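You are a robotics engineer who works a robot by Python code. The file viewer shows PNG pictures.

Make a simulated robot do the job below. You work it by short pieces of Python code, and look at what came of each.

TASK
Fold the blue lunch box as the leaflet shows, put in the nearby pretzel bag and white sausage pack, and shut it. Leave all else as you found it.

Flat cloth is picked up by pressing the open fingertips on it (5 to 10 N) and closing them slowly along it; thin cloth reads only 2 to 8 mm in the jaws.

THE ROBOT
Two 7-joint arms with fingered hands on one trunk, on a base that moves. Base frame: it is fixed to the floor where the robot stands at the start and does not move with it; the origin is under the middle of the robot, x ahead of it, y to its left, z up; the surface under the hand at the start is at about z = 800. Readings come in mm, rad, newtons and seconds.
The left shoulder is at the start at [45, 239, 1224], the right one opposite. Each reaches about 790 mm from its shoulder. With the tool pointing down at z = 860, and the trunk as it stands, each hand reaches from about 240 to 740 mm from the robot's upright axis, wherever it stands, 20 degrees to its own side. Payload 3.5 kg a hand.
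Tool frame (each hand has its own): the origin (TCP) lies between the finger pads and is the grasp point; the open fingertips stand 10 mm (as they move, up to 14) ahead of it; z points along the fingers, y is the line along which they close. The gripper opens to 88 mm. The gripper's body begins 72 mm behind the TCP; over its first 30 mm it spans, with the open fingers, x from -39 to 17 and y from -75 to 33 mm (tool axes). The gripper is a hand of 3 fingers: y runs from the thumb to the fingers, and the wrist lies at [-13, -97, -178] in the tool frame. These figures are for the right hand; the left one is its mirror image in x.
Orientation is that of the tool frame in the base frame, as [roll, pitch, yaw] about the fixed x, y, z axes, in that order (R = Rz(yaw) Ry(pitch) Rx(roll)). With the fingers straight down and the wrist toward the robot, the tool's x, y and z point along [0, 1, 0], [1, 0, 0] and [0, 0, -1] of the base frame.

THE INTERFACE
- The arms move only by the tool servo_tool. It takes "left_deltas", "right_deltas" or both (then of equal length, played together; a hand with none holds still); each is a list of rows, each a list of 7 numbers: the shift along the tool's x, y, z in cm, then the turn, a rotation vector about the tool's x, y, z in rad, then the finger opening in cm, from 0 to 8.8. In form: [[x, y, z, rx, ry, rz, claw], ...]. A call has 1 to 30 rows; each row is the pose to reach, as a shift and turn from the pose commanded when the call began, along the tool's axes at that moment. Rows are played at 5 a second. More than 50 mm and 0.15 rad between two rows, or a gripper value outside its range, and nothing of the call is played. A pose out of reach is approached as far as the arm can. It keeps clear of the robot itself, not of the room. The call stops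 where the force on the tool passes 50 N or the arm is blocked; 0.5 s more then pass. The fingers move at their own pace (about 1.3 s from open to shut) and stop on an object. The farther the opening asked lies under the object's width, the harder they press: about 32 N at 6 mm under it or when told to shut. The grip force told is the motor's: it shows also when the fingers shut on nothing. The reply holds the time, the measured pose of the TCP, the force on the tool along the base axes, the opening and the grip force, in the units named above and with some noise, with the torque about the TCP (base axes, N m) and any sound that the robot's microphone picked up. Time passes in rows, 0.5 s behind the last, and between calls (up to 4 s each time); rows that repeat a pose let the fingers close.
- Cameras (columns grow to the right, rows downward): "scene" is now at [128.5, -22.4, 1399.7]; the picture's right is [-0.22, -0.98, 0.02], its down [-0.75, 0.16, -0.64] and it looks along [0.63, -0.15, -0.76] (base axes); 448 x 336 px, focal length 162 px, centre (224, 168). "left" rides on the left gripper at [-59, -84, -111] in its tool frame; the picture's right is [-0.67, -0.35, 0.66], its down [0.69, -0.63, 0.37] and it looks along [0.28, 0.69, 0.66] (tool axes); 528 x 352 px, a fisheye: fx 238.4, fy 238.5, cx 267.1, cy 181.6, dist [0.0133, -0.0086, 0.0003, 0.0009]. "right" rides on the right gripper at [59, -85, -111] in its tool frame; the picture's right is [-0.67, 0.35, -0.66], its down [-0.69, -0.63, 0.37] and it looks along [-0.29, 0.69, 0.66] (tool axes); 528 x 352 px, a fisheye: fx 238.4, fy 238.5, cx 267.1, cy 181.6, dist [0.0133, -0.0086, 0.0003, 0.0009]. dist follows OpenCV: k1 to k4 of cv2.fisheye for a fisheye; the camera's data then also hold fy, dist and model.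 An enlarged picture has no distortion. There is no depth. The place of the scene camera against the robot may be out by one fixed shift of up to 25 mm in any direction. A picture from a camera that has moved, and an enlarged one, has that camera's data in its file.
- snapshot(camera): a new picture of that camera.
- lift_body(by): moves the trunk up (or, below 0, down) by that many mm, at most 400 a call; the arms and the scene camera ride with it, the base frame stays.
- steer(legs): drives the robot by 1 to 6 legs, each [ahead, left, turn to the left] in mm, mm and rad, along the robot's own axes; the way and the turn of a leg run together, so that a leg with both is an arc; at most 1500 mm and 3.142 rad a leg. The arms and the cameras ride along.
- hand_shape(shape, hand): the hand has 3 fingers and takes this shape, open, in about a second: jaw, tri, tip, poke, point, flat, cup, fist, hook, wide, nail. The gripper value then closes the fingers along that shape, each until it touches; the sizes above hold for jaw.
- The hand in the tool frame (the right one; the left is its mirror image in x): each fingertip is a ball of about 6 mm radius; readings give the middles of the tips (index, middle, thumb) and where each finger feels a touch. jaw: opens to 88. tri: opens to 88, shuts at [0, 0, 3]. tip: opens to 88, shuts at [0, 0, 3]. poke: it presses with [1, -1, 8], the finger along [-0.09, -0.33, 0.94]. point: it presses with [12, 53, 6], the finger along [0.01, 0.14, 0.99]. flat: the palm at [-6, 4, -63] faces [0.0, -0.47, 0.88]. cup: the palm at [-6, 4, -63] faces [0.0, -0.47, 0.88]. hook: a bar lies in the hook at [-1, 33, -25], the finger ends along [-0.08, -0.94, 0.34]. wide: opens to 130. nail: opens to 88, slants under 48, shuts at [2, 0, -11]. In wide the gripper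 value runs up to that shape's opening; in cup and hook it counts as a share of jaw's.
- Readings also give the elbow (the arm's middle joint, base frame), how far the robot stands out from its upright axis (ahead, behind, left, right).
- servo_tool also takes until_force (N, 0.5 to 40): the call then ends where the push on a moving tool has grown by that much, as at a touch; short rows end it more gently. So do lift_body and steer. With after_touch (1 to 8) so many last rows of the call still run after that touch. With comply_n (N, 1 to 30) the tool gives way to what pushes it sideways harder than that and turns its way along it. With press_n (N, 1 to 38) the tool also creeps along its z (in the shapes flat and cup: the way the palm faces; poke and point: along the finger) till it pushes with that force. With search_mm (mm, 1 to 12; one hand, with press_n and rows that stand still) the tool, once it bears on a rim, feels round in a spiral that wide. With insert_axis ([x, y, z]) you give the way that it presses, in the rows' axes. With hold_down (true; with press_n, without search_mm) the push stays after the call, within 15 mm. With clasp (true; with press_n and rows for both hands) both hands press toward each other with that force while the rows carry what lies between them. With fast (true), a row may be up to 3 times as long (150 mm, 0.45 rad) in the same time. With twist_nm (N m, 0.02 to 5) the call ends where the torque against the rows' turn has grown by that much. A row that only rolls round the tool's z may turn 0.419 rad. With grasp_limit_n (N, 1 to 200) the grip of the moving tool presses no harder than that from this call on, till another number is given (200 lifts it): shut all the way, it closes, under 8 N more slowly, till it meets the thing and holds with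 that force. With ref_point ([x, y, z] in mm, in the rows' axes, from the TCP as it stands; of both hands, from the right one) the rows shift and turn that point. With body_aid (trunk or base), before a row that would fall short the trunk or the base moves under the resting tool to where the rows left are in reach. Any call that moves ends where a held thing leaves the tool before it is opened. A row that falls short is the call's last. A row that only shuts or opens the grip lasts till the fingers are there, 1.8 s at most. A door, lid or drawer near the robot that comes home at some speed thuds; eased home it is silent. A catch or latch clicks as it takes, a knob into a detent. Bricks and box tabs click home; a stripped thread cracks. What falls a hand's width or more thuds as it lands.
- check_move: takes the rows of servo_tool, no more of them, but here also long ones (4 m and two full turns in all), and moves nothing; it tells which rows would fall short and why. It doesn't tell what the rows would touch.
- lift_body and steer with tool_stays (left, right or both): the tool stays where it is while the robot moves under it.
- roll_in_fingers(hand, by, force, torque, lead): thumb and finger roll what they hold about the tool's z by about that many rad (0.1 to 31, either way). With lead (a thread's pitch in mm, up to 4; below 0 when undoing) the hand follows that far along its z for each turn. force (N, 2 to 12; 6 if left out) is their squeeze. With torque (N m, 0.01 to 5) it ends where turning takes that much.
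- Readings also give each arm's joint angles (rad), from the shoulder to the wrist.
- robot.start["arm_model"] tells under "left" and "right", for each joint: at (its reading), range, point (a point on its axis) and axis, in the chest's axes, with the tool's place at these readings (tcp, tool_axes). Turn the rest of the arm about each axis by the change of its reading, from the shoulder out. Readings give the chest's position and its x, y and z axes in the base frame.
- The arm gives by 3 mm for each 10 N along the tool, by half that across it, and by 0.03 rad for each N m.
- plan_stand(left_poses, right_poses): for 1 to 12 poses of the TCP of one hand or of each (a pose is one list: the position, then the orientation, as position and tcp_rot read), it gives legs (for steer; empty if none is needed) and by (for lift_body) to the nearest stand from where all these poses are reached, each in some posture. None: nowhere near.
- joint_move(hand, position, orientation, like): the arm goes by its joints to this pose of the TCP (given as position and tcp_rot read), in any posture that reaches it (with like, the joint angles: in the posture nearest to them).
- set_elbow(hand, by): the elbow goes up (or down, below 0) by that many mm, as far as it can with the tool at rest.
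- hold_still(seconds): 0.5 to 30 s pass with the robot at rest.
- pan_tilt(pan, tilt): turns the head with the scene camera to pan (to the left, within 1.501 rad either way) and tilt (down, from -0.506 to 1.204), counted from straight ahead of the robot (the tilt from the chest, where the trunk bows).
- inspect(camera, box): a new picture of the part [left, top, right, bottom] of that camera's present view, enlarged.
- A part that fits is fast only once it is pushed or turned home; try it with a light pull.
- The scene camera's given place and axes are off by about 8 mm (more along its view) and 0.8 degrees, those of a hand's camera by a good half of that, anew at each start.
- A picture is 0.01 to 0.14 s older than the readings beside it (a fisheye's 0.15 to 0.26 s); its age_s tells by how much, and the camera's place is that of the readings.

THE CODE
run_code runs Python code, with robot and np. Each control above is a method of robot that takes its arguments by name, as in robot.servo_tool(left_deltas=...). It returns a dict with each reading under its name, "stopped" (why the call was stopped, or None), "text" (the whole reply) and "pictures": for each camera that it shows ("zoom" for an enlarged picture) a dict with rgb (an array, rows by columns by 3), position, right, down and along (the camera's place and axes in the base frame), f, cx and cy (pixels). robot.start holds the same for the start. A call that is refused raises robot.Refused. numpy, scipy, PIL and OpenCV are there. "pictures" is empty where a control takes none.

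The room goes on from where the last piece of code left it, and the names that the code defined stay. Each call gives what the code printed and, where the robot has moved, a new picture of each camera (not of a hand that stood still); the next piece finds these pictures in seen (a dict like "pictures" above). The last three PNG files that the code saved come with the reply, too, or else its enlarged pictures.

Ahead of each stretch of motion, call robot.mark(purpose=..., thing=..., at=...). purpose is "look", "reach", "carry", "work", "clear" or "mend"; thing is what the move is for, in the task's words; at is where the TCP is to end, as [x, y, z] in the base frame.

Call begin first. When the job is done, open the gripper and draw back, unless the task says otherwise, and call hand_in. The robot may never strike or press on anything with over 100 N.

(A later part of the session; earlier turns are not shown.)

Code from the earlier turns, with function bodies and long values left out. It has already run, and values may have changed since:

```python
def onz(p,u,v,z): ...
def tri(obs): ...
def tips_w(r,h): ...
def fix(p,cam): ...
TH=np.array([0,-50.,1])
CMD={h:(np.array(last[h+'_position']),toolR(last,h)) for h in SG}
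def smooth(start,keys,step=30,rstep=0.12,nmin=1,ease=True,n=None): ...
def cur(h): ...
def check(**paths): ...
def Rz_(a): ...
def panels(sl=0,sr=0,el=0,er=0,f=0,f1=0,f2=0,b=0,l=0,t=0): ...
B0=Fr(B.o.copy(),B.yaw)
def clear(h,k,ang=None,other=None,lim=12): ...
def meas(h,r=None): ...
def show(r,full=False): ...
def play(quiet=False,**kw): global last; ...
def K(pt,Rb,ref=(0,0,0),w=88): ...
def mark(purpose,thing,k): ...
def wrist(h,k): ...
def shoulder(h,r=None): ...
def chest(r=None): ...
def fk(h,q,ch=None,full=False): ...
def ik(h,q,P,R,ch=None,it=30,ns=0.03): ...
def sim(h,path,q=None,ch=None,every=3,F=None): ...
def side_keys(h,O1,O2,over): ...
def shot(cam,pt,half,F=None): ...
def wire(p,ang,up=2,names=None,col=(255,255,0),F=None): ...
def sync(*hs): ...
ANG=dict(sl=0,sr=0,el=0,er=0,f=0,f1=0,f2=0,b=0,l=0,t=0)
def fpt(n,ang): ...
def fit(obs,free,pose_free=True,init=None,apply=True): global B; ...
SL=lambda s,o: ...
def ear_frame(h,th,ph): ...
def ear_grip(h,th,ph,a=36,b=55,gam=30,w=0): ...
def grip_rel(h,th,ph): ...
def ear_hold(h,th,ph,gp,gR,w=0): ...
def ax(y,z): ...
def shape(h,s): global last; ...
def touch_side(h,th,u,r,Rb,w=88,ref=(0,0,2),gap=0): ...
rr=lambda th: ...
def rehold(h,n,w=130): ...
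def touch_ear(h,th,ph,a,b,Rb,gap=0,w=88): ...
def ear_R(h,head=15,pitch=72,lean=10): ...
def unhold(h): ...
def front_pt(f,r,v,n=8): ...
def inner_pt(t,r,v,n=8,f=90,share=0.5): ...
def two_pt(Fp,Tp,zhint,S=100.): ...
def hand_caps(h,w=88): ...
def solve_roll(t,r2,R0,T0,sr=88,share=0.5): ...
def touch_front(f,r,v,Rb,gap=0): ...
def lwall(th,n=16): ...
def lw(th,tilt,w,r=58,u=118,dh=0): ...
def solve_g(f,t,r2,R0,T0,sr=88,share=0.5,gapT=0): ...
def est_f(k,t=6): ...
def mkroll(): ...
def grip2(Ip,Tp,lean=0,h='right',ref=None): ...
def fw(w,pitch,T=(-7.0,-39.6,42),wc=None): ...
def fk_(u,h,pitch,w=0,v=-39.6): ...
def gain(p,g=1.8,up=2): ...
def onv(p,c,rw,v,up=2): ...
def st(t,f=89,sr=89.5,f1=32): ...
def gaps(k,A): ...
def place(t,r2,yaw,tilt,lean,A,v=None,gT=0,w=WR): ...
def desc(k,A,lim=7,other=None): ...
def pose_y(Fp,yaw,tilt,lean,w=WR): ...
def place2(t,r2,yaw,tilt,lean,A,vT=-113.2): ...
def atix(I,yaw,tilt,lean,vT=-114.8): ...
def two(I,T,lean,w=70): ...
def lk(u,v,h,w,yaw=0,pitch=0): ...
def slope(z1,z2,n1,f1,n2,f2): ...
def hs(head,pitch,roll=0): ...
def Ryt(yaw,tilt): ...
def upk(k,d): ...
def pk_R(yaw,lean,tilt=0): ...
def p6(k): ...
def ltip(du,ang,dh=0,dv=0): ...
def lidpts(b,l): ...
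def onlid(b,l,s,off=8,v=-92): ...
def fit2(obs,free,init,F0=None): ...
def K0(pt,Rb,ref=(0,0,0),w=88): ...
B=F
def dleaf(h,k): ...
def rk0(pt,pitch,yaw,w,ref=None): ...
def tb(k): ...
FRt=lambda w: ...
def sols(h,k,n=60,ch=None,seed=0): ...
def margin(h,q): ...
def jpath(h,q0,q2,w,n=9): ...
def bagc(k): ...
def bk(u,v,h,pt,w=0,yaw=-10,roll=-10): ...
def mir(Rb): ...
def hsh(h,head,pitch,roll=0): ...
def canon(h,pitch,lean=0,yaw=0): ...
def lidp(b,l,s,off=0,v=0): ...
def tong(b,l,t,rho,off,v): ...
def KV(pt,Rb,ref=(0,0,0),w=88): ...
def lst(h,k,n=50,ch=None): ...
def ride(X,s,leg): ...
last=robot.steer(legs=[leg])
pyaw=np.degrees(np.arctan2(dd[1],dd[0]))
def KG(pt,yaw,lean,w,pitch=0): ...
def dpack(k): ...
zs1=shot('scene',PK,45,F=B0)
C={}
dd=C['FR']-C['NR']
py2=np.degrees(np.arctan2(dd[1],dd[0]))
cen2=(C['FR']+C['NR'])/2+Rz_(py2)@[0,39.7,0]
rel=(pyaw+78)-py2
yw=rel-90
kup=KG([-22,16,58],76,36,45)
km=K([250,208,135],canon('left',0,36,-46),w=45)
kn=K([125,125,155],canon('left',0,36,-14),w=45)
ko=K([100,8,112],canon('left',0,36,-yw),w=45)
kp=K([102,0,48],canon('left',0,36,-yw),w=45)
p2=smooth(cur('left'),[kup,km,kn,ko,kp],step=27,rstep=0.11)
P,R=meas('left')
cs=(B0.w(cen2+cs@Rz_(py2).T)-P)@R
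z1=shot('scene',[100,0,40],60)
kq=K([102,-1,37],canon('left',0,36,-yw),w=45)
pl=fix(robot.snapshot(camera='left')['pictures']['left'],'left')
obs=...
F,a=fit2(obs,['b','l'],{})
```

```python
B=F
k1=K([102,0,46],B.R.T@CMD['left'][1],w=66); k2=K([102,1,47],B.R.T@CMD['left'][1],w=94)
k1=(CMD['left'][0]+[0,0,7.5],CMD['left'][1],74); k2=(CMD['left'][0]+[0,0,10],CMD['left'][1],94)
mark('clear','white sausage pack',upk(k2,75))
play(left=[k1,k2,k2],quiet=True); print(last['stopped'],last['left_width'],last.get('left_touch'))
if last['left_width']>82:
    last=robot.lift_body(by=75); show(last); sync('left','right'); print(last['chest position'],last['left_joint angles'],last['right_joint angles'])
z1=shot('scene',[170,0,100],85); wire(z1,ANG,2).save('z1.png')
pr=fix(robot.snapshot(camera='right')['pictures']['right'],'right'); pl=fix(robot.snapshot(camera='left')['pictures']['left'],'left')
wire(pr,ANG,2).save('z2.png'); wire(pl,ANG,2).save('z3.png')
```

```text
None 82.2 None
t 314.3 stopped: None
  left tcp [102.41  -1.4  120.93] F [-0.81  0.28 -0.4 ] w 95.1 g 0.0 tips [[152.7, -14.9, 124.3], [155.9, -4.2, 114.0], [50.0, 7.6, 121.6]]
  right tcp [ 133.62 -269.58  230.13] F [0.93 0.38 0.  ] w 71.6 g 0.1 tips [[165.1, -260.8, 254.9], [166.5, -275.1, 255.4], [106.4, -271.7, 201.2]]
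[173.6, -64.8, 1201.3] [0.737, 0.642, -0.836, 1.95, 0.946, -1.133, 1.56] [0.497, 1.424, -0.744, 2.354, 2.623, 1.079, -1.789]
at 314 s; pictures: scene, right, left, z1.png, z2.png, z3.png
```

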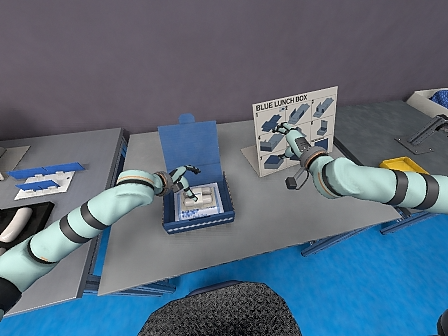

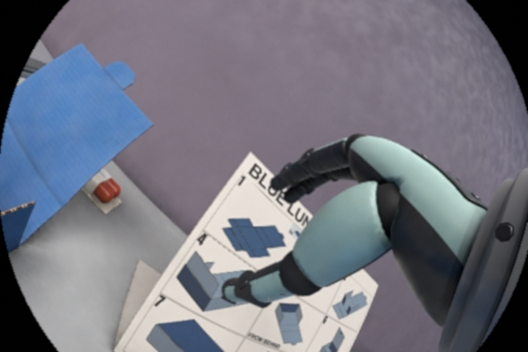

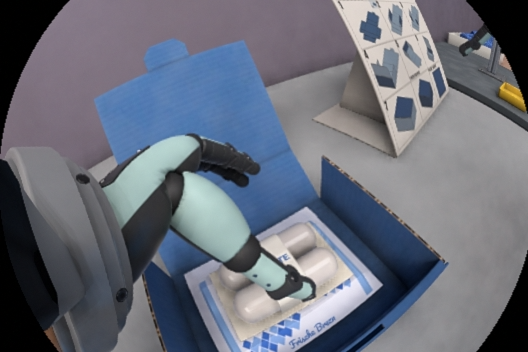

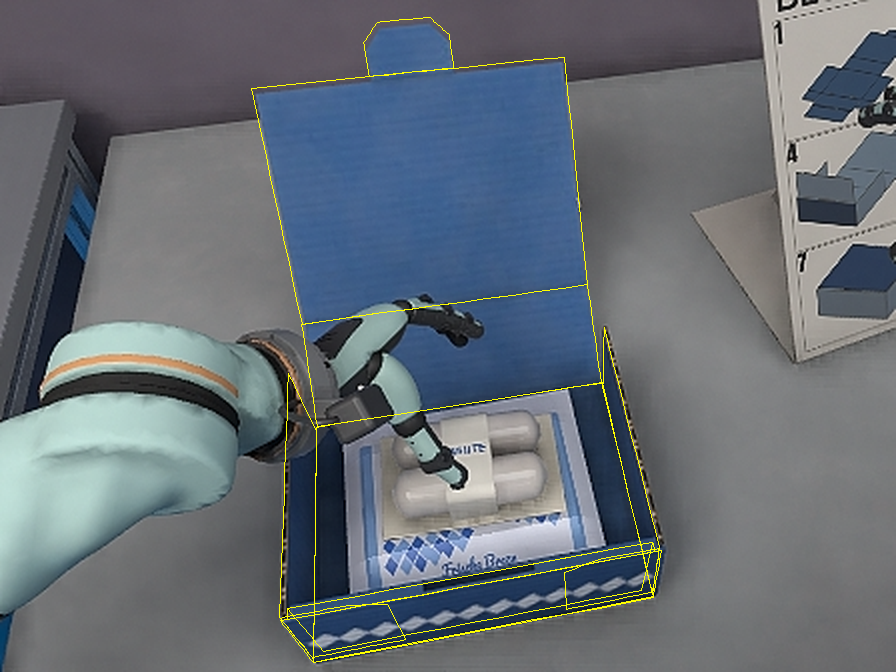

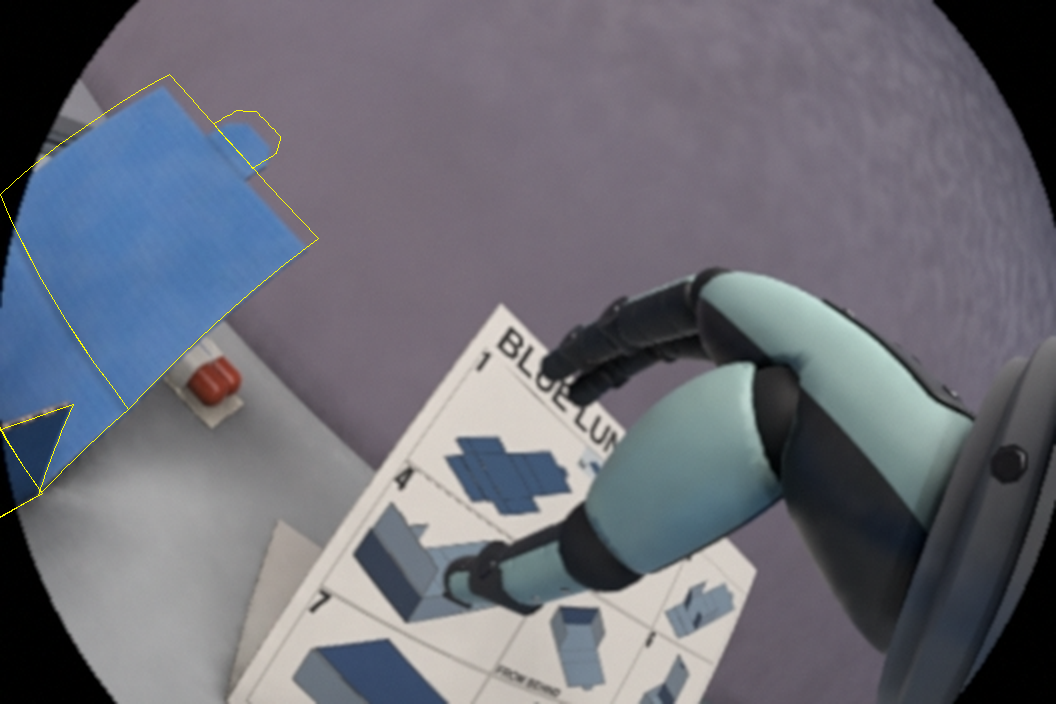

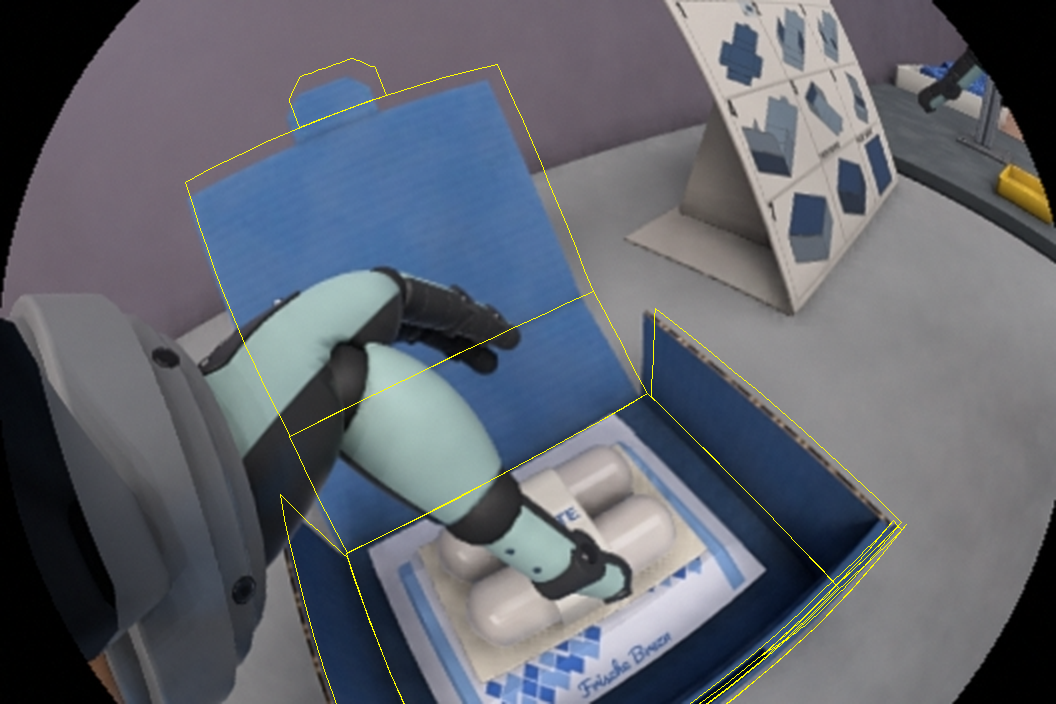

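```python
obs=[(pl,95,99,1,('lid',2)),(pl,245,40.5,1,('lid',1)),(pl,291,150,1,('lid',0)),(pl,322,156,1,('sideR',2)),(pl,447,263,1,('sideR',3)),(pr,82,43.5,1,('lid',2)),(pr,153,125,1,('lid',1)),(z1,253,94,2,('lid',2)),(z1,564,63,2,('lid',1)),(z1,606,327,2,('sideR',2)),(z1,663,543,2,('sideR',3)),(z1,283,612,2,('sideL',3))]
F,a=fit2(obs,['b','l'],{}); B=F; b0,l0=a['b'],a['l']; ANG.update(b=b0,l=l0); print(lidpts(b0,l0))
for n,o in (('left',[(pl,95,99),(pr,82,43.5),(z1,253/2,47)]),('right',[(pl,245,40.5),(pr,153,125),(z1,282,31.5)])):
    X,e=tri(o); print(n,B.l(X).round(1),np.round(e,1))
for pt in (-20,-12,-5):
    for lean in (25,40):
        k=K(lidp(b0,l0,160,0,52),canon('left',pt,lean),w=40); print(pt,lean,np.linalg.norm(wrist('left',k)-shoulder('left')).round(),clear('left',k,ANG,lim=14))
print(B.l(shoulder('left')),B.l(shoulder('right')))
```

```text
res [1.3 1.2 0.7 4.8 3.5 0.2 2.4 1.6 3.6 3.4 2.8 2.6] shift [1.7 0.1 0.4] {'b': 28.0, 'l': 29.9}
(array([249.,  38.]), array([342., 187.]))
left [344.3 112.5 186.4] [0.5 0.6 1. ]
right [ 342.2 -111.6  186.1] [1.5 2.3 3.4]
-20 25 619.0 
-20 40 607.0 
-12 25 595.0 
-12 40 587.0 
-5 25 576.0 lid:ixD 14
-5 40 572.0 lid:ixD 14
[-313.25  235.57  399.45] [-311.66 -242.41  399.07]
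at 314 s; pictures: none, as the robot has not moved
```

```python
bU,lU=80,30
Lk=[K([220,40,215],canon('left',-2,33),w=56),K([327,52,212],canon('left',-8,32),w=46),K(lidp(b0,l0,160,0,50),canon('left',-8,32),w=44)]
Lup=[K(lidp(b,lU,160,0,50),canon('left',pt,32),w=0) for b,pt in ((42,-6),(60,0),(bU,10))]
def Rroll(t,hd=65,pt=36,rho=24,v=2): return K(tong(bU,lU,t,rho,7,v),hs(hd,pt),TH)
def Rpush(b,l,s=85,hd=74,pt=32,v=-45): return K(lidp(b,l,s,7.5,v),hs(hd,pt),TH)
def Lguide(b,l,t,rho=21,hd=66,pt=32,v=6,w=88): return K(tong(b,l,t,rho,7,v),hsh('left',hd,pt),(0,-w/2-6,1),w)
A={**ANG,'b':bU,'l':lU}
Rw=K(tong(bU,lU,0,26,22,-25),hs(65,36),TH)
for t in (0,45,90,135): print(t,tong(bU,lU,t,24,7,2).round(),clear('right',Rroll(t),{**A,'t':t},other=Lup[-1],lim=25))
print('push',clear('right',Rpush(bU,lU),{**A,'t':70},other=Lup[-1],lim=25)); AE={**ANG,'b':90,'l':76,'t':98}
print('end',clear('right',Rpush(90,76),AE,other=Lguide(90,76,98),lim=25),'|',clear('left',Lguide(90,76,98),AE,lim=25))
Rseq=[K([150,-170,275],hs(45,42),w=80),Rw,Rroll(0),Rroll(70),Rroll(135),K(tong(bU,lU,60,45,10,-20),hs(68,35),TH),K(lidp(bU,lU,170,30,-35),hs(72,33),TH),Rpush(bU,lU),Rpush(90,45),Rpush(90,76),Rpush(90,90)]
pp=smooth(cur('right'),Rseq,step=20,rstep=0.08); sim('right',pp,every=3)
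lp=smooth(cur('left'),Lk+Lup+[K([60,40,240],canon('left',10,40),w=70),Lguide(90,70,75),Lguide(90,78,98)],step=25,rstep=0.1); sim('left',lp,every=4)
Ls=Lk+Lup; n0=len(Ls)
r=check(left=Ls+[Lup[-1]]*7+[K([60,40,240],canon('left',10,40),w=70),Lguide(90,76,98),K([-30,30,130],hsh('left',66,32))],right=[cur('right')]*(n0-1)+Rseq)
```

```text
0 [130.   2. 269.] lid:thD 18, tongue:thD -0, hand:thD 20
45 [113.   2. 261.] lid:thD 18, tongue:thD -0, hand:thD 21
90 [107.   2. 243.] lid:thP 15, tongue:thD -0, hand:thD 17
135 [115.   2. 225.] lid:mcp 2, tongue:thD -0, hand:thD 13
push lid:thD 0
end back:miD 17, lid:thD 0 | front:thD 18, strip:thD 18, inner:thD 18, lid:miD -7, tongue:thP -3
0 [ 0.52  1.43 -0.76  2.35  2.64  1.09 -1.76] elbow [-225. -529.  356.] err 0.0 0.00
3 [ 0.62  1.44 -0.79  2.38  2.77  1.2  -1.66] elbow [-213. -527.  366.] err 0.0 0.00
6 [ 0.74  1.41 -0.82  2.39  2.86  1.33 -1.57] elbow [-195. -520.  371.] err 3.3 0.02
7 [ 0.81  1.41 -0.87  2.39  2.86  1.37 -1.52] elbow [-186. -517.  377.] err 8.7 0.05
8 [ 0.87  1.4  -0.92  2.39  2.86  1.41 -1.47] elbow [-177. -514.  383.] err 14.2 0.08
9 [ 0.93  1.38 -0.95  2.39  2.86  1.45 -1.42] elbow [-168. -510.  385.] err 19.9 0.11
10 [ 0.93  1.35 -0.93  2.38  2.86  1.5  -1.41] elbow [-161. -505.  379.] err 25.3 0.14
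11 [ 0.84  1.25 -0.77  2.37  2.86  1.59 -1.5 ] elbow [-156. -498.  348.] err 26.8 0.14
12 [ 0.66  1.01 -0.5   2.34  2.86  1.75 -1.77] elbow [-155. -470.  275.] err 11.5 0.06
15 [ 0.67  0.77 -0.41  2.29  2.8   1.97 -1.86] elbow [-134. -421.  232.] err 0.0 0.00
18 [ 0.67  0.57 -0.35  2.2   2.83  1.87 -1.98] elbow [-125. -373.  201.] err 0.0 0.00
21 [ 0.7   0.34 -0.3   2.05  2.86  1.72 -2.13] elbow [-115. -309.  179.] err 0.1 0.00
24 [ 0.68  0.17 -0.32  2.02  2.79  1.69 -2.2 ] elbow [-123. -260.  164.] err 0.0 0.00
27 [ 0.54  0.14 -0.36  2.05  2.77  1.58 -2.18] elbow [-161. -258.  138.] err 0.0 0.00
30 [ 0.55  0.21 -0.31  2.19  2.85  1.71 -2.25] elbow [-154. -280.  144.] err 0.0 0.00
33 [ 0.6  -0.16  0.06  1.95  2.86  1.64 -2.75] elbow [-158. -177.  147.] err 1.1 0.01
36 [ 0.62 -0.34  0.3   1.83  2.86  1.55 -3.  ] elbow [-168. -132.  158.] err 9.0 0.05
37 [ 0.58 -0.34  0.31  1.79  2.86  1.48 -3.  ] elbow [-176. -133.  153.] err 20.9 0.11
38 [ 0.55 -0.34  0.32  1.75  2.86  1.41 -3.  ] elbow [-182. -136.  148.] err 32.3 0.16
39 [ 0.53 -0.33  0.32  1.73  2.86  1.38 -3.  ] elbow [-186. -139.  144.] err 40.3 0.20
40 [ 0.48 -0.33  0.28  1.77  2.86  1.37 -3.  ] elbow [-199. -140.  138.] err 42.0 0.21
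41 [ 0.39 -0.34  0.23  1.86  2.86  1.39 -3.  ] elbow [-220. -141.  129.] err 42.7 0.21
42 [ 0.32 -0.33  0.18  1.9   2.86  1.38 -3.  ] elbow [-237. -143.  123.] err 45.5 0.22
43 [ 0.26 -0.32  0.15  1.92  2.86  1.34 -3.  ] elbow [-253. -147.  118.] err 52.0 0.26
44 [ 0.2  -0.3   0.12  1.92  2.86  1.29 -3.  ] elbow [-267. -154.  113.] err 60.1 0.30
45 [ 0.17 -0.28  0.1   1.91  2.86  1.24 -3.  ] elbow [-275. -160.  109.] err 67.0 0.35
46 [ 0.16 -0.27  0.09  1.9   2.86  1.22 -3.  ] elbow [-278. -164.  108.] err 70.8 0.37
0 [ 0.77  0.65 -0.82  1.93  0.99 -1.15  1.56] elbow [-112.  374.  222.] err 0.0 0.00
4 [ 0.97  0.69 -0.75  1.79  1.21 -1.27  1.59] elbow [-72. 369. 274.] err 0.0 0.00
8 [ 1.14  0.6  -0.73  1.36  1.36 -1.24  1.35] elbow [-40. 333. 306.] err 0.0 0.00
12 [ 1.32  0.37 -0.69  0.69  1.49 -1.14  0.91] elbow [-14. 253. 334.] err 0.0 0.00
16 [ 1.16  0.6  -0.74  1.32  1.38 -1.24  1.32] elbow [-37. 330. 309.] err 0.0 0.00
20 [ 0.97  0.77 -0.74  1.89  1.13 -1.3   1.68] elbow [-77. 389. 286.] err 0.0 0.00
24 [ 0.76  0.82 -0.69  2.32  0.93 -1.41  1.92] elbow [-122.  417.  251.] err 0.0 0.00
28 [ 0.47  0.65 -0.69  2.41  0.59 -1.43  2.1 ] elbow [-186.  392.  174.] err 0.0 0.00
32 [ 0.15  0.46 -0.73  2.22  0.09 -1.09  2.13] elbow [-282.  351.  120.] err 0.0 0.00
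33 [ 0.13  0.45 -0.72  2.18  0.07 -1.04  2.11] elbow [-288.  349.  118.] err 0.0 0.00
right hand would fall short: row 12, 13, 14, 15, 16 (row 12: the arm would meet the robot's body; short by 7.0 mm and 0.0 rad; another posture of the arm reaches the last pose; with body_aid the robot looks for a place from which the rows are in reach)
left fingertips at the last pose, as now bent (base frame): [[554.0, -122.0, 939.0], [554.0, -115.0, 925.0], [449.0, -132.0, 935.0]]
right fingertips at the last pose, as now bent (base frame): [[679.0, -275.0, 894.0], [675.0, -282.0, 882.0], [608.0, -235.0, 890.0]]
at 314 s; pictures: scene
```

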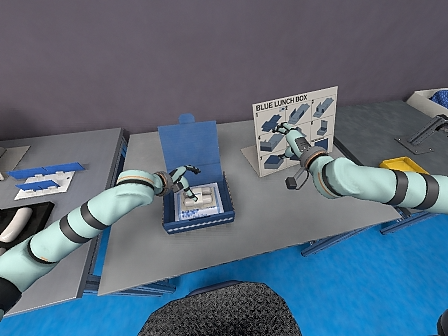

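```python
q0=np.array(last['right_joint angles'])
def jp2(q0,q2,w,n=9):
    P0=fk('right',q0)[0]; P1=fk('right',q2)[0]; d=(P1-P0)/np.linalg.norm(P1-P0)
    for s in np.linspace(0,1,n):
        q=q0+(q2-q0)*s; P,R,ps_,_=fk('right',q,None,True); print('  ',round(s,2),B.l(P).round(),'off',np.linalg.norm(np.cross(P-P0,d)).round(),(B.R.T@R[:,2]).round(2),'el',B.l(ps_[3]).round(),dleaf('right',(P,R,w)),clear('right',(P,R,w),ANG,other=cur('left'),lim=80))
for pos,hd,pt in (([150,-150,285],55,38),([165,-120,290],60,38)):
    kw=K(pos,hs(hd,pt),w=72)
    for like in ([0.9,0.9,-0.7,2.1,1.0,-1.2,2.2],[0.7,1.2,-0.6,2.2,1.1,-0.9,2.0]):
        q2,e,er=ik('right',like,kw[0],kw[1],it=60,ns=0); print(pos,q2.round(2)); jp2(q0,q2,72,7)
def Lguide(b,l,t,rho=21,hd=60,pt=30,ro=-16,v=6,w=80): return K(tong(b,l,t,rho,7,v),hsh('left',hd,pt,ro),(0,-w/2-6,1),w)
for hd,pt,ro,w in ((60,30,-16,80),(60,25,-22,70),(70,25,-25,50),(65,30,-25,60)):
    k=Lguide(90,76,98,hd=hd,pt=pt,ro=ro,w=w); print(hd,pt,ro,w,B.l(wrist('left',k)).round(),np.linalg.norm(wrist('left',k)-shoulder('left')).round(),clear('left',k,AE,other=Rpush(90,76),lim=16))
```

```text
[150, -150, 285] [ 0.81  1.03 -0.61  2.28  0.94 -1.55  2.6 ]
   0.0 [ 128. -271.  232.] off 0.0 [ 0.67  0.07 -0.74] el [-228. -530.  353.] 75 
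   0.17 [ 112. -166.  306.] off 45.0 [ 0.62  0.62 -0.48] el [-213. -523.  341.] 139 
   0.33 [ 54. -94. 328.] off 107.0 [ 0.23  0.88 -0.41] el [-198. -514.  330.] 218 
   0.5 [ 12. -64. 304.] off 151.0 [-0.12  0.85 -0.51] el [-181. -504.  320.] 228 hand:miD 59
   0.67 [ 20. -67. 265.] off 149.0 [-0.21  0.74 -0.64] el [-165. -492.  312.] 221 hand:ixD 42
   0.83 [ 76. -95. 249.] off 96.0 [-0.01  0.71 -0.71] el [-148. -479.  306.] 169 hand:thD 79
   1.0 [ 150. -150.  285.] off 0.0 [ 0.45  0.65 -0.62] el [-131. -465.  301.] 93 
[150, -150, 285] [ 0.81  1.04 -0.62  2.28  0.94 -1.54  2.61]
   0.0 [ 128. -271.  232.] off 0.0 [ 0.67  0.07 -0.74] el [-228. -530.  353.] 75 
   0.17 [ 112. -166.  306.] off 45.0 [ 0.62  0.62 -0.48] el [-213. -523.  341.] 139 
   0.33 [ 54. -94. 328.] off 107.0 [ 0.23  0.88 -0.41] el [-198. -514.  330.] 218 
   0.5 [ 12. -64. 303.] off 151.0 [-0.12  0.85 -0.51] el [-181. -504.  321.] 228 hand:miD 59
   0.67 [ 20. -67. 264.] off 149.0 [-0.21  0.74 -0.64] el [-164. -493.  313.] 221 hand:ixD 42
   0.83 [ 76. -96. 249.] off 96.0 [-0.02  0.71 -0.71] el [-147. -480.  307.] 169 hand:thD 79
   1.0 [ 150. -150.  285.] off 0.0 [ 0.45  0.65 -0.62] el [-130. -466.  303.] 93 
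[165, -120, 290] [ 0.88  0.96 -0.65  2.2   0.95 -1.48  2.5 ]
   0.0 [ 128. -271.  232.] off 0.0 [ 0.67  0.07 -0.74] el [-228. -530.  353.] 75 
   0.17 [ 118. -168.  306.] off 49.0 [ 0.64  0.61 -0.48] el [-210. -521.  339.] 134 
   0.33 [ 67. -94. 332.] off 109.0 [ 0.26  0.88 -0.39] el [-191. -511.  327.] 209 
   0.5 [ 29. -59. 311.] off 147.0 [-0.09  0.87 -0.49] el [-171. -498.  317.] 217 hand:thD 63
   0.67 [ 36. -55. 275.] off 143.0 [-0.2   0.76 -0.61] el [-151. -483.  309.] 210 hand:ixD 45
   0.83 [ 91. -75. 259.] off 91.0 [-0.03  0.73 -0.69] el [-130. -466.  304.] 171 hand:thD 65
   1.0 [ 165. -120.  290.] off 0.0 [ 0.39  0.68 -0.62] el [-110. -447.  301.] 104 
[165, -120, 290] [ 0.89  0.97 -0.66  2.2   0.95 -1.47  2.51]
   0.0 [ 128. -271.  232.] off 0.0 [ 0.67  0.07 -0.74] el [-228. -530.  353.] 75 
   0.17 [ 118. -168.  306.] off 49.0 [ 0.64  0.6  -0.48] el [-210. -521.  339.] 133 
   0.33 [ 67. -94. 332.] off 109.0 [ 0.26  0.88 -0.39] el [-191. -511.  328.] 209 
   0.5 [ 29. -59. 311.] off 147.0 [-0.09  0.87 -0.49] el [-171. -498.  318.] 217 hand:thD 63
   0.67 [ 36. -55. 275.] off 143.0 [-0.2   0.76 -0.61] el [-151. -483.  311.] 210 hand:ixD 45
   0.83 [ 91. -75. 259.] off 91.0 [-0.03  0.73 -0.69] el [-130. -467.  306.] 171 hand:thD 65
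   1.0 [ 165. -120.  290.] off 0.0 [ 0.39  0.68 -0.62] el [-110. -448.  304.] 104 
60 30 -16 80 [-125.  129.  169.] 316.0 lid:mcp 1, tongue:thD -0
60 25 -22 70 [-131.  135.  148.] 326.0 lid:mcp 5, tongue:thD -0
70 25 -25 50 [-114.  156.  142.] 335.0 lid:miD 1, tongue:thD -0
65 30 -25 60 [-121.  142.  159.] 322.0 lid:miD 5, tongue:thD -0
at 314 s; pictures: none, as the robot has not moved
```

```python
Lk=[K([215,35,212],canon('left',-2,34),w=60),K([322,50,214],canon('left',-8,33),w=48),K(lidp(b0,l0,159,0,49),canon('left',-8,33),w=46)]
lp=smooth(cur('left'),Lk,step=26); print(len(lp),[clear('left',k,ANG,lim=12) for k in lp]); r=check(left=lp)
if 'every row is in reach' in r['text']:
    mark('reach','lid of the blue lunch box',lp[-1]); play(left=lp)
    if 'left_touch' not in last and not last['stopped']:
        kc=K(lidp(b0,l0,159,-1,49),canon('left',-8,33),w=0); play(left=[kc]*6,grasp_limit_n=25)
    z2=shot('left',lidp(b0,l0,160,0,40),110); gain(z2,1.3,1.4).save('z2.png')
```

```text
14 ['', '', '', '', '', '', '', '', '', '', 'lid:miD 9, tongue:ixD 10', 'lid:miD 9, tongue:ixD 8', '', '']
every row is in reach
left fingertips at the last pose, as now bent (base frame): [[905.0, -226.0, 969.0], [908.0, -215.0, 960.0], [806.0, -192.0, 983.0]]
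t 318.0 stopped: None
  | left joints allow a turn about the tool's z of: [0.524, -0.524]
  left tcp [332.73  49.57 170.83] F [ 0.16  0.15 -0.2 ] w 46.3 g 0.0 tips [[361.6, 43.4, 165.6], [360.4, 55.4, 159.1], [303.2, 48.4, 172.6]]
  right tcp [ 131.15 -270.99  231.73] F [-1.24  0.68  0.7 ] w 71.6 g 0.2 tips [[162.7, -262.4, 256.5], [164.0, -276.7, 257.0], [103.9, -272.9, 202.8]]
t 321.0 stopped: None
  | left_touch: [[-5.9, -1.8, 2.3], [5.5, -2.8, 0.6], [0.0, -5.2, 4.5]]
  | left joints allow a turn about the tool's z of: [0.524, -0.524]
  left tcp [331.75  50.43 171.03] F [-1.15 -0.34  0.3 ] w 0.3 g 25.1 tips [[333.1, 45.0, 171.3], [332.2, 55.9, 167.2], [323.8, 47.7, 170.3]]
  right tcp [ 130.99 -270.83  231.83] F [-0.15 -0.56  0.4 ] w 71.6 g 0.1 tips [[162.5, -262.2, 256.6], [163.8, -276.5, 257.1], [103.7, -272.8, 202.9]]
at 321 s; pictures: scene, left, z2.png
```

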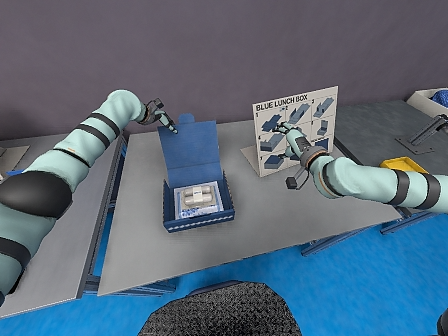

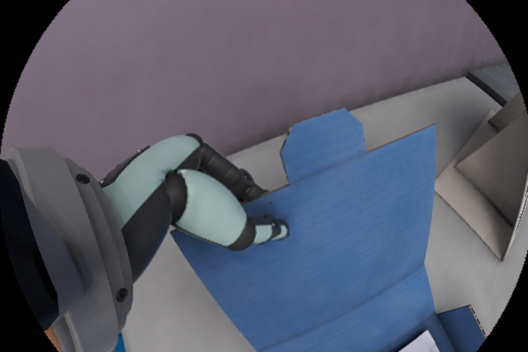

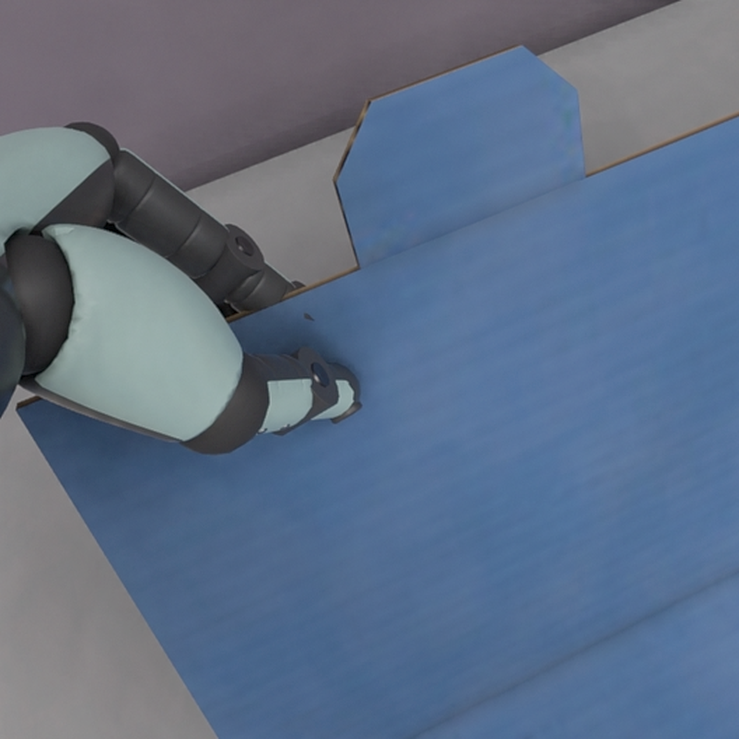

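```python
kw=K([168,-122,290],hs(60,38),w=72); q2,e,er=ik('right',[0.88,0.96,-0.65,2.2,0.95,-1.48,2.5],kw[0],kw[1],it=60,ns=0)
q0=np.array(last['right_joint angles']); jp2(q0,q2,72,5)
mark('reach','tongue of the blue lunch box',kw); pz=p6(kw)
last=robot.joint_move(hand='right',position=pz[:3],orientation=pz[3:],like=[float(x) for x in q2]); show(last); sync('right'); print(last['right_joint angles'])
Lup=[K(lidp(b,lU,159,2.5,49),canon('left',pt,32),w=0) for b,pt in ((42,-6),(60,0),(bU,10))]
Rw=K(tong(bU,lU,0,27,24,-12),hs(65,36),TH)
Rseq=[Rw,Rroll(0),Rroll(70),Rroll(135),K(tong(bU,lU,60,45,10,-20),hs(68,35),TH),K(lidp(bU,lU,170,30,-35),hs(72,33),TH),Rpush(bU,lU),Rpush(90,45),Rpush(90,76),Rpush(90,90)]
sim('right',smooth(cur('right'),Rseq,step=25),every=3)
r=check(left=Lup+[Lup[-1]]*7+[K([60,40,240],canon('left',10,40),w=70),Lguide(90,76,98,hd=62,pt=28,ro=-22,w=68),K([-30,30,130],hsh('left',66,32))],right=[cur('right')]*3+Rseq)
```

```text
0.0 [ 128. -270.  234.] off 0.0 [ 0.67  0.07 -0.74] el [-227. -530.  354.] 76 
   0.25 [  95. -127.  328.] off 82.0 [ 0.47  0.78 -0.4 ] el [-200. -517.  333.] 182 
   0.5 [ 31. -60. 313.] off 149.0 [-0.08  0.87 -0.49] el [-170. -498.  317.] 215 
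   0.75 [ 62. -63. 264.] off 123.0 [-0.15  0.74 -0.66] el [-140. -475.  306.] 196 
   1.0 [ 168. -122.  290.] off 0.0 [ 0.39  0.68 -0.62] el [-109. -448.  301.] 100 
t 324.7 stopped: None
  | left_touch: [[-6.6, -0.9, 2.3], [6.7, -1.9, 0.1], [-0.6, -4.7, 3.3]]
  left tcp [332.08  50.74 171.33] F [0.05 0.54 1.3 ] w 0.3 g 24.9 tips [[333.3, 44.6, 170.6], [332.7, 57.1, 166.5], [324.1, 48.0, 170.6]]
  right tcp [ 168.41 -121.64  290.73] F [-0.6 -0.8  0.1] w 71.6 g 0.0 tips [[206.6, -136.5, 292.9], [202.3, -144.6, 281.9], [135.3, -99.5, 289.5]]
[0.925, 1.023, -0.703, 2.201, 0.955, -1.429, 2.536]
0 [ 0.94  0.95 -0.71  2.14  0.93 -1.43  2.5 ] elbow [ -98. -438.  309.] err 0.0 0.00
3 [ 0.96  0.72 -0.72  2.01  0.84 -1.44  2.43] elbow [ -72. -382.  277.] err 0.0 0.00
6 [ 0.82  0.6  -0.72  2.1   0.7  -1.53  2.44] elbow [ -94. -363.  227.] err 0.0 0.00
9 [ 0.74  0.64 -0.61  2.2   0.79 -1.53  2.34] elbow [-111. -379.  219.] err 0.0 0.00
12 [ 0.79  0.63 -0.56  1.91  0.82 -1.18  2.03] elbow [-100. -376.  230.] err 0.0 0.00
15 [ 0.69  0.6  -0.58  1.78  0.74 -0.93  1.85] elbow [-123. -375.  204.] err 0.0 0.00
18 [ 0.53  0.58 -0.58  1.86  0.64 -0.88  1.82] elbow [-162. -378.  175.] err 0.0 0.00
21 [ 0.37  0.54 -0.59  1.88  0.49 -0.78  1.77] elbow [-207. -374.  148.] err 0.0 0.00
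22 [ 0.36  0.53 -0.59  1.86  0.47 -0.75  1.75] elbow [-212. -372.  145.] err 0.0 0.00
every row is in reach
left fingertips at the last pose, as now bent (base frame): [[504.0, -130.0, 937.0], [502.0, -123.0, 928.0], [494.0, -130.0, 934.0]]
right fingertips at the last pose, as now bent (base frame): [[679.0, -277.0, 892.0], [674.0, -284.0, 881.0], [608.0, -236.0, 888.0]]
at 325 s; pictures: scene, right
```

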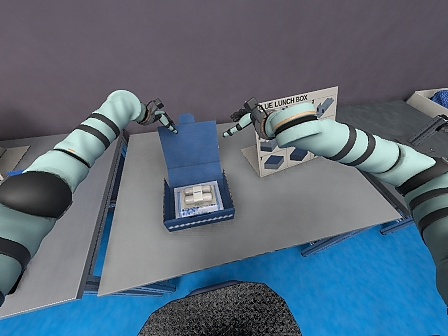

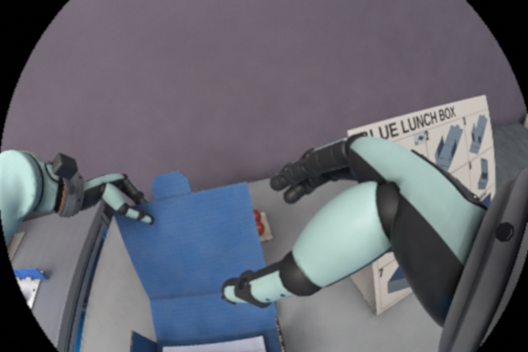

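```python
lp=smooth(cur('left'),Lup,step=19); n=len(lp)
rp=[cur('right')]*(n-3)+smooth(cur('right'),[K([160,-55,284],hs(63,37),TH,w=82),Rw],n=6); lp+=[lp[-1]]*(len(rp)-n); print(len(rp))
r=check(left=lp,right=rp)
if 'every row is in reach' in r['text']:
    mark('work','lid of the blue lunch box',lp[-1]); play(left=lp,right=rp)
    A={**ANG,'b':bU,'l':lU,'t':0}
    z1=shot('scene',[110,0,170],80); wire(z1,A,2).save('z1.png')
    z2=shot('right',tong(bU,lU,0,10,0,0),90); wire(z2,A,1.5).save('z2.png')
    z3=shot('left',tong(bU,lU,0,10,0,0),110); wire(z3,A,1.5).save('z3.png')
```

```text
16
every row is in reach
left fingertips at the last pose, as now bent (base frame): [[671.0, -160.0, 1033.0], [674.0, -149.0, 1028.0], [663.0, -154.0, 1029.0]]
right fingertips at the last pose, as now bent (base frame): [[730.0, -271.0, 1082.0], [724.0, -278.0, 1071.0], [666.0, -220.0, 1078.0]]
t 329.1 stopped: None
  | left_touch: [[-5.9, -1.9, 3.0], [11.4, -2.1, 3.4], [1.3, -5.1, 1.9]]
  | left joints allow a turn about the tool's z of: [0.698, -0.873]
  | right joints allow a turn about the tool's z of: [0.524, -6.109]
  left tcp [139.02  49.57 228.23] F [-0.17  0.58  0.3 ] w 0.3 g 24.9 tips [[139.5, 44.0, 228.5], [141.0, 57.8, 222.2], [130.4, 48.1, 224.1]]
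  right tcp [189.37 -34.   276.93] F [0.04 0.22 0.6 ] w 82.9 g 0.1 tips [[235.6, -50.7, 279.5], [234.1, -57.5, 267.9], [143.9, -12.2, 277.3]]
at 329 s; pictures: scene, right, left, z1.png, z2.png, z3.png
```

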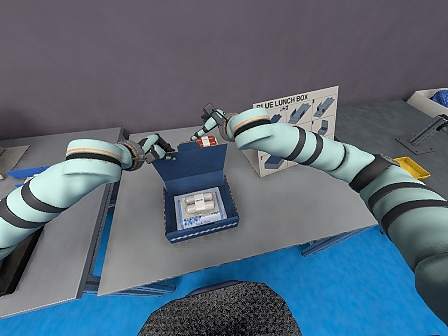

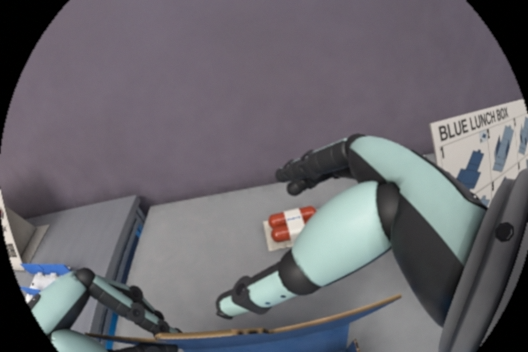

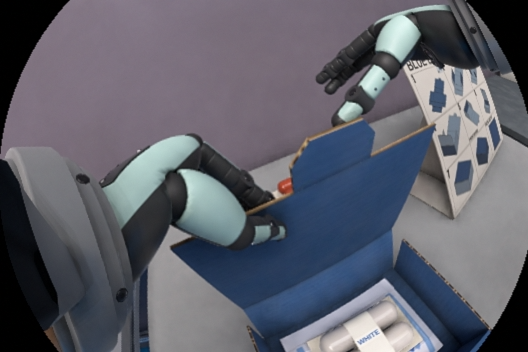

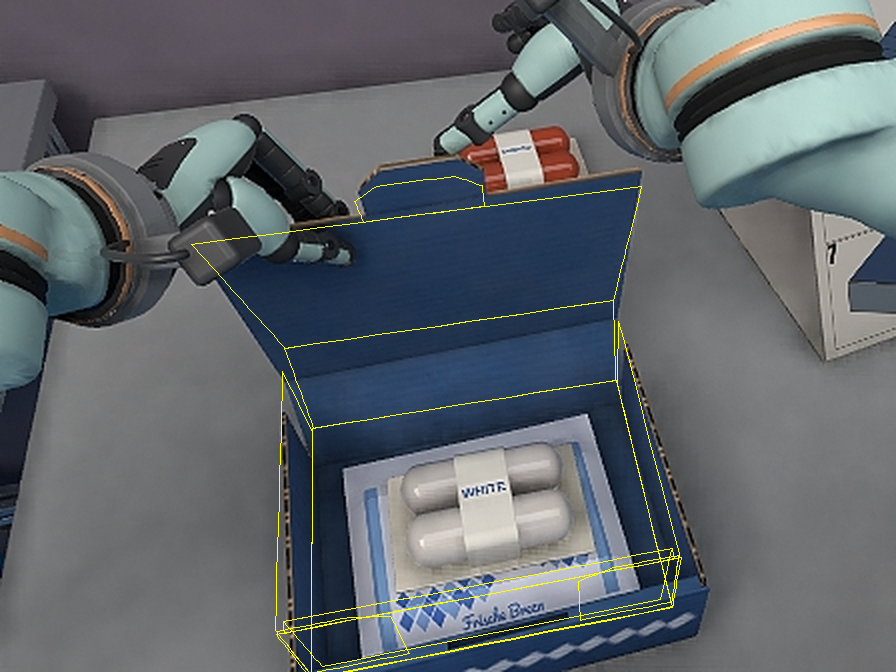

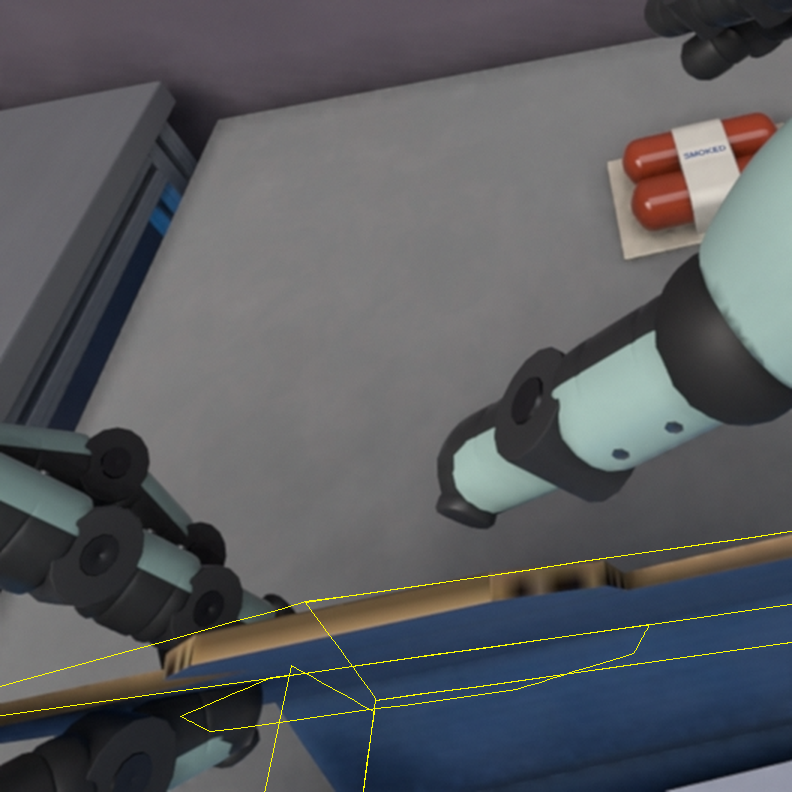

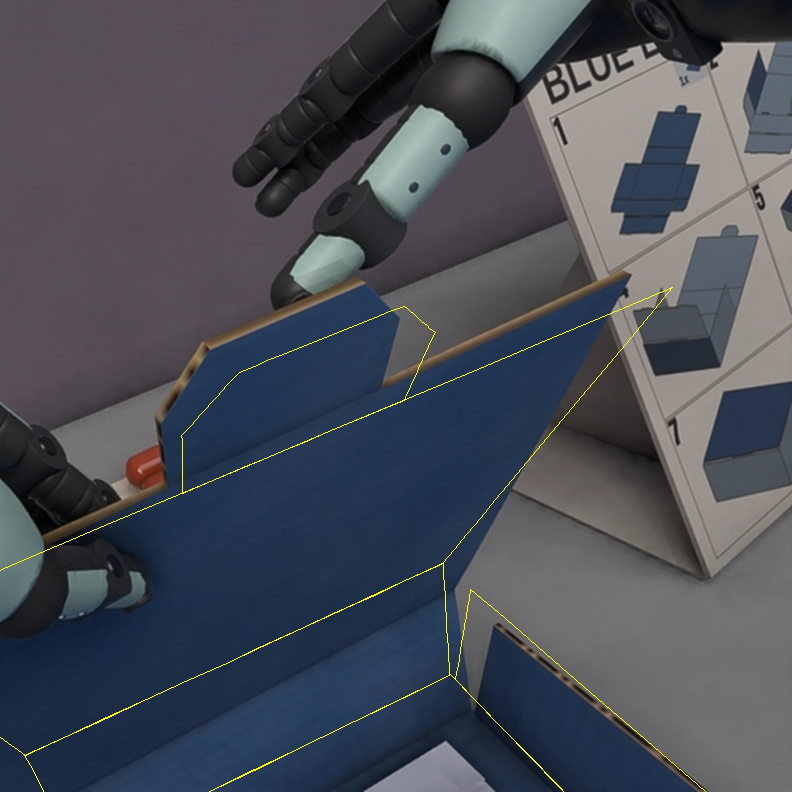

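```python
ps=fix(seen['scene'],'scene')
obs=[(z1,626,349,2,('sideR',2)),(z1,706,589,2,('sideR',3)),(z1,285,409,2,('sideL',2)),(z1,640,171,2,('lid',1)),(z1,617,320,2,('lid',0)),(z3,628,273,1.5,('lid',1)),(z3,456,590,1.5,('lid',0)),(z3,497,624,1.5,('sideR',2)),(z3,473,711,1.5,('back',0)),(z3,207,345,1.5,('tongue',3)),(z3,361,281,1.5,('tongue',2)),(z1,378,166,2,('tongue',3)),(z1,459,155,2,('tongue',2))]
F,a=fit2(obs,['b','l','t','tip'],{'b':72,'l':30}); print(B0.l(F.o),np.degrees(F.yaw-B0.yaw))
for n,o in (('tipL',[(z3,207/1.5,345/1.5),(z1,378/2,166/2)]),('tipR',[(z3,361/1.5,281/1.5),(z1,459/2,155/2)]),('baseR',[(z3,383/1.5,386/1.5),(z1,484/2,194/2)])):
    X,e=tri(o); print(n,F.l(X).round(1),np.round(e,1))
print(F.l(tips_w(last,'right')).round(1),F.l(tips_w(last,'left')).round(1))
Q=panels(**{k:v for k,v in a.items() if k not in('tip','roll')})['tongue']; print(Q.round(1))
```

```text
res [1.5 4.6 1.7 1.  1.  0.8 0.8 2.5 3.3 1.5 0.3 0.1 1.9] shift [-25.7  -8.1   2.4] {'b': 74.2, 'l': 29.4, 't': -1.3, 'tip': -1.7}
[ 60.6  -54.75   0.  ] 1.8791275364819564
tipL [161.2  18.3 276.9] [0.3 0.3]
tipR [160.9 -19.8 276.8] [0.5 0.5]
baseR [165.  -29.6 244. ] [0.3 0.3]
[[259.3 -53.5 279.5]
 [257.5 -60.3 267.9]
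 [169.2 -11.2 277.3]] [[167.2  45.1 228.5]
 [169.3  58.8 222.2]
 [158.3  49.6 224.1]]
[[158.3 -30.  248. ]
 [153.4 -30.  270.5]
 [150.6 -18.  283.2]
 [150.6  18.  283.2]
 [153.4  30.  270.5]
 [158.3  30.  248. ]]
at 329 s; pictures: none, as the robot has not moved
```

```python
F,a=fit2(obs,['b','l'],{'b':72,'l':30}); B=F; bU,lU=a['b'],a['l']; ANG.update(b=bU,l=lU); print(lidpts(bU,lU))
tipm=(B.l(tri([(z3,207/1.5,345/1.5),(z1,378/2,166/2)])[0])+B.l(tri([(z3,361/1.5,281/1.5),(z1,459/2,155/2)])[0]))/2; baseR=B.l(tri([(z3,383/1.5,386/1.5),(z1,484/2,194/2)])[0]); print(tipm,baseR,B.l(tips_w(last,'right'))[2])
Cm=onlid(bU,lU,176,0,0); Cx=np.array([(Cm[0]+baseR[0])/2,0,(Cm[2]+baseR[2])/2]); print(Cx)
def arc(t,rho=24,off=7,v=2):
    c=np.radians(bU+lU+t); return Cx+np.array([rho*np.cos(c)+off*np.sin(c),v,rho*np.sin(c)-off*np.cos(c)])
rp=[K(arc(-12,27,7,-4),hs(65,36),TH)]+[K(arc(t,24),hs(65,36),TH) for t in (0,15,32,50,68,86,102,116,126,131)]
print(clear('right',rp[-1],{**ANG,'t':131},other=cur('left'),lim=15)); r=check(right=rp)
if 'every row is in reach' in r['text']:
    mark('work','tongue of the blue lunch box',rp[-1]); play(right=rp+[rp[-1]])
    A={**ANG,'t':131}
    z1=shot('scene',[130,0,170],70); wire(z1,A,2).save('z1.png')
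    z3=shot('left',Cx,110); wire(z3,A,1.5).save('z3.png')
```

```text
res [2.1 3.  3.2 1.6 3.7 2.7 2.8 4.3 3.7 2.7 3.  1.8 3.1] shift [-26.8  -7.1   2.5] {'b': 72.1, 'l': 30.9}
(array([203.,  76.]), array([163., 248.]))
[162.2   -2.2  276.83] [166.09 -31.07 244.  ] [170.36 -12.72 277.25]
[164.6    0.   245.82]
lid:mcp 5, tongue:thD -2, hand:thD 12
every row is in reach
right fingertips at the last pose, as now bent (base frame): [[716.0, -254.0, 1036.0], [712.0, -260.0, 1024.0], [636.0, -195.0, 1032.0]]
t 332.0 stopped: None
  | left_touch: [[-4.9, -1.0, 3.6], [7.8, -1.2, 1.4], [-0.2, -4.6, 1.4]]
  | right_touch: [-, -, [-3.4, -45.7, 4.6]]
  | right joints allow a turn about the tool's z of: [0.873, -5.934]
  left tcp [168.33  49.13 227.83] F [ 1.29  1.03 -2.1 ] w 0.3 g 25.5 tips [[169.9, 43.9, 227.7], [170.6, 55.1, 223.3], [161.7, 48.2, 224.6]]
  right tcp [190.92 -19.16 230.53] F [-0.49 -0.12  0.9 ] w 87.6 g 0.1 tips [[237.2, -36.0, 233.0], [235.6, -42.8, 221.5], [145.4, 2.3, 228.7]]
at 332 s; pictures: scene, right, z1.png, z3.png
```

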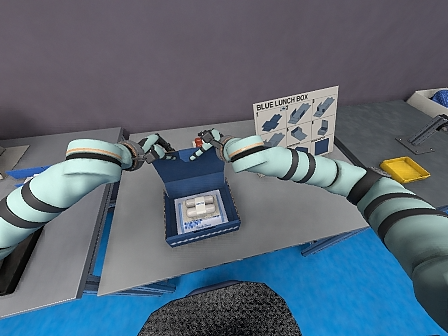

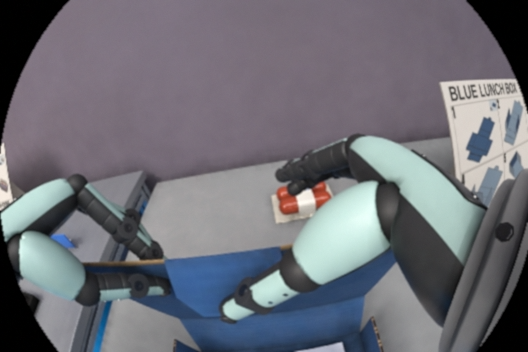

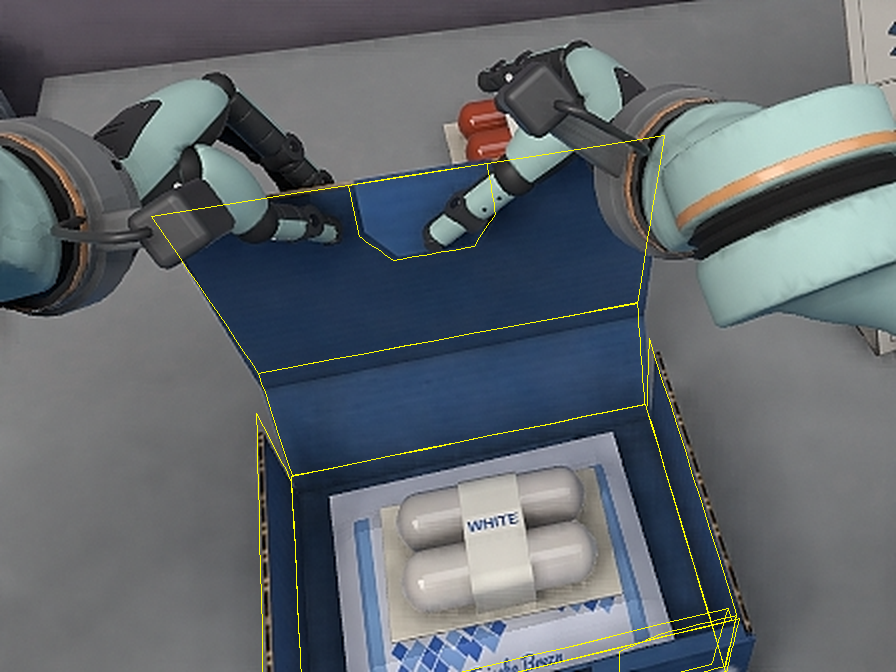

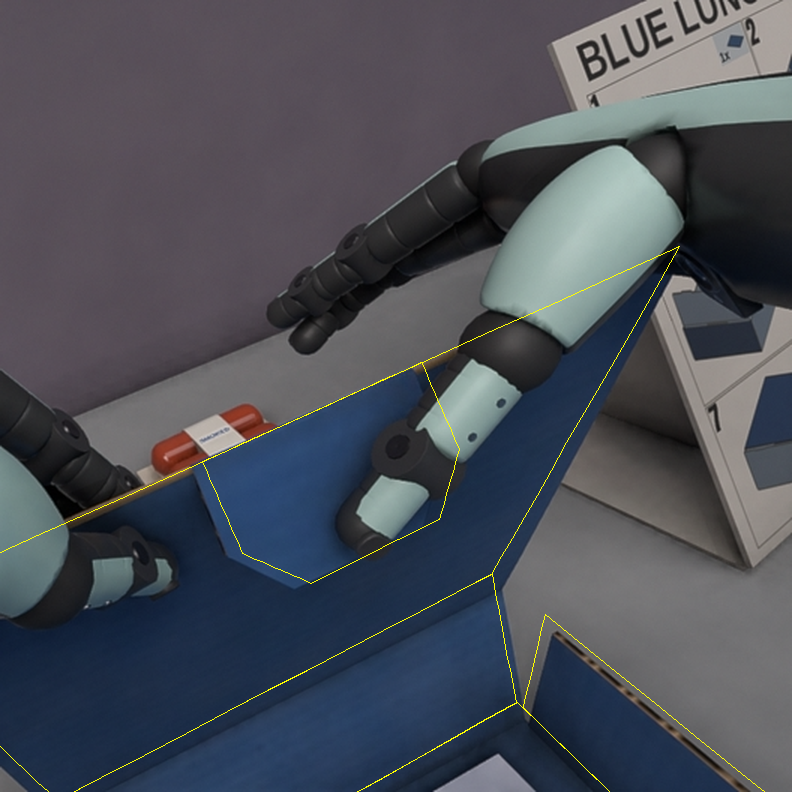

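```python
zt=shot('scene',[60,0,60],50); wire(zt,None,2).save('zt.png')
```

```text
at 332 s; pictures: zt.png
```

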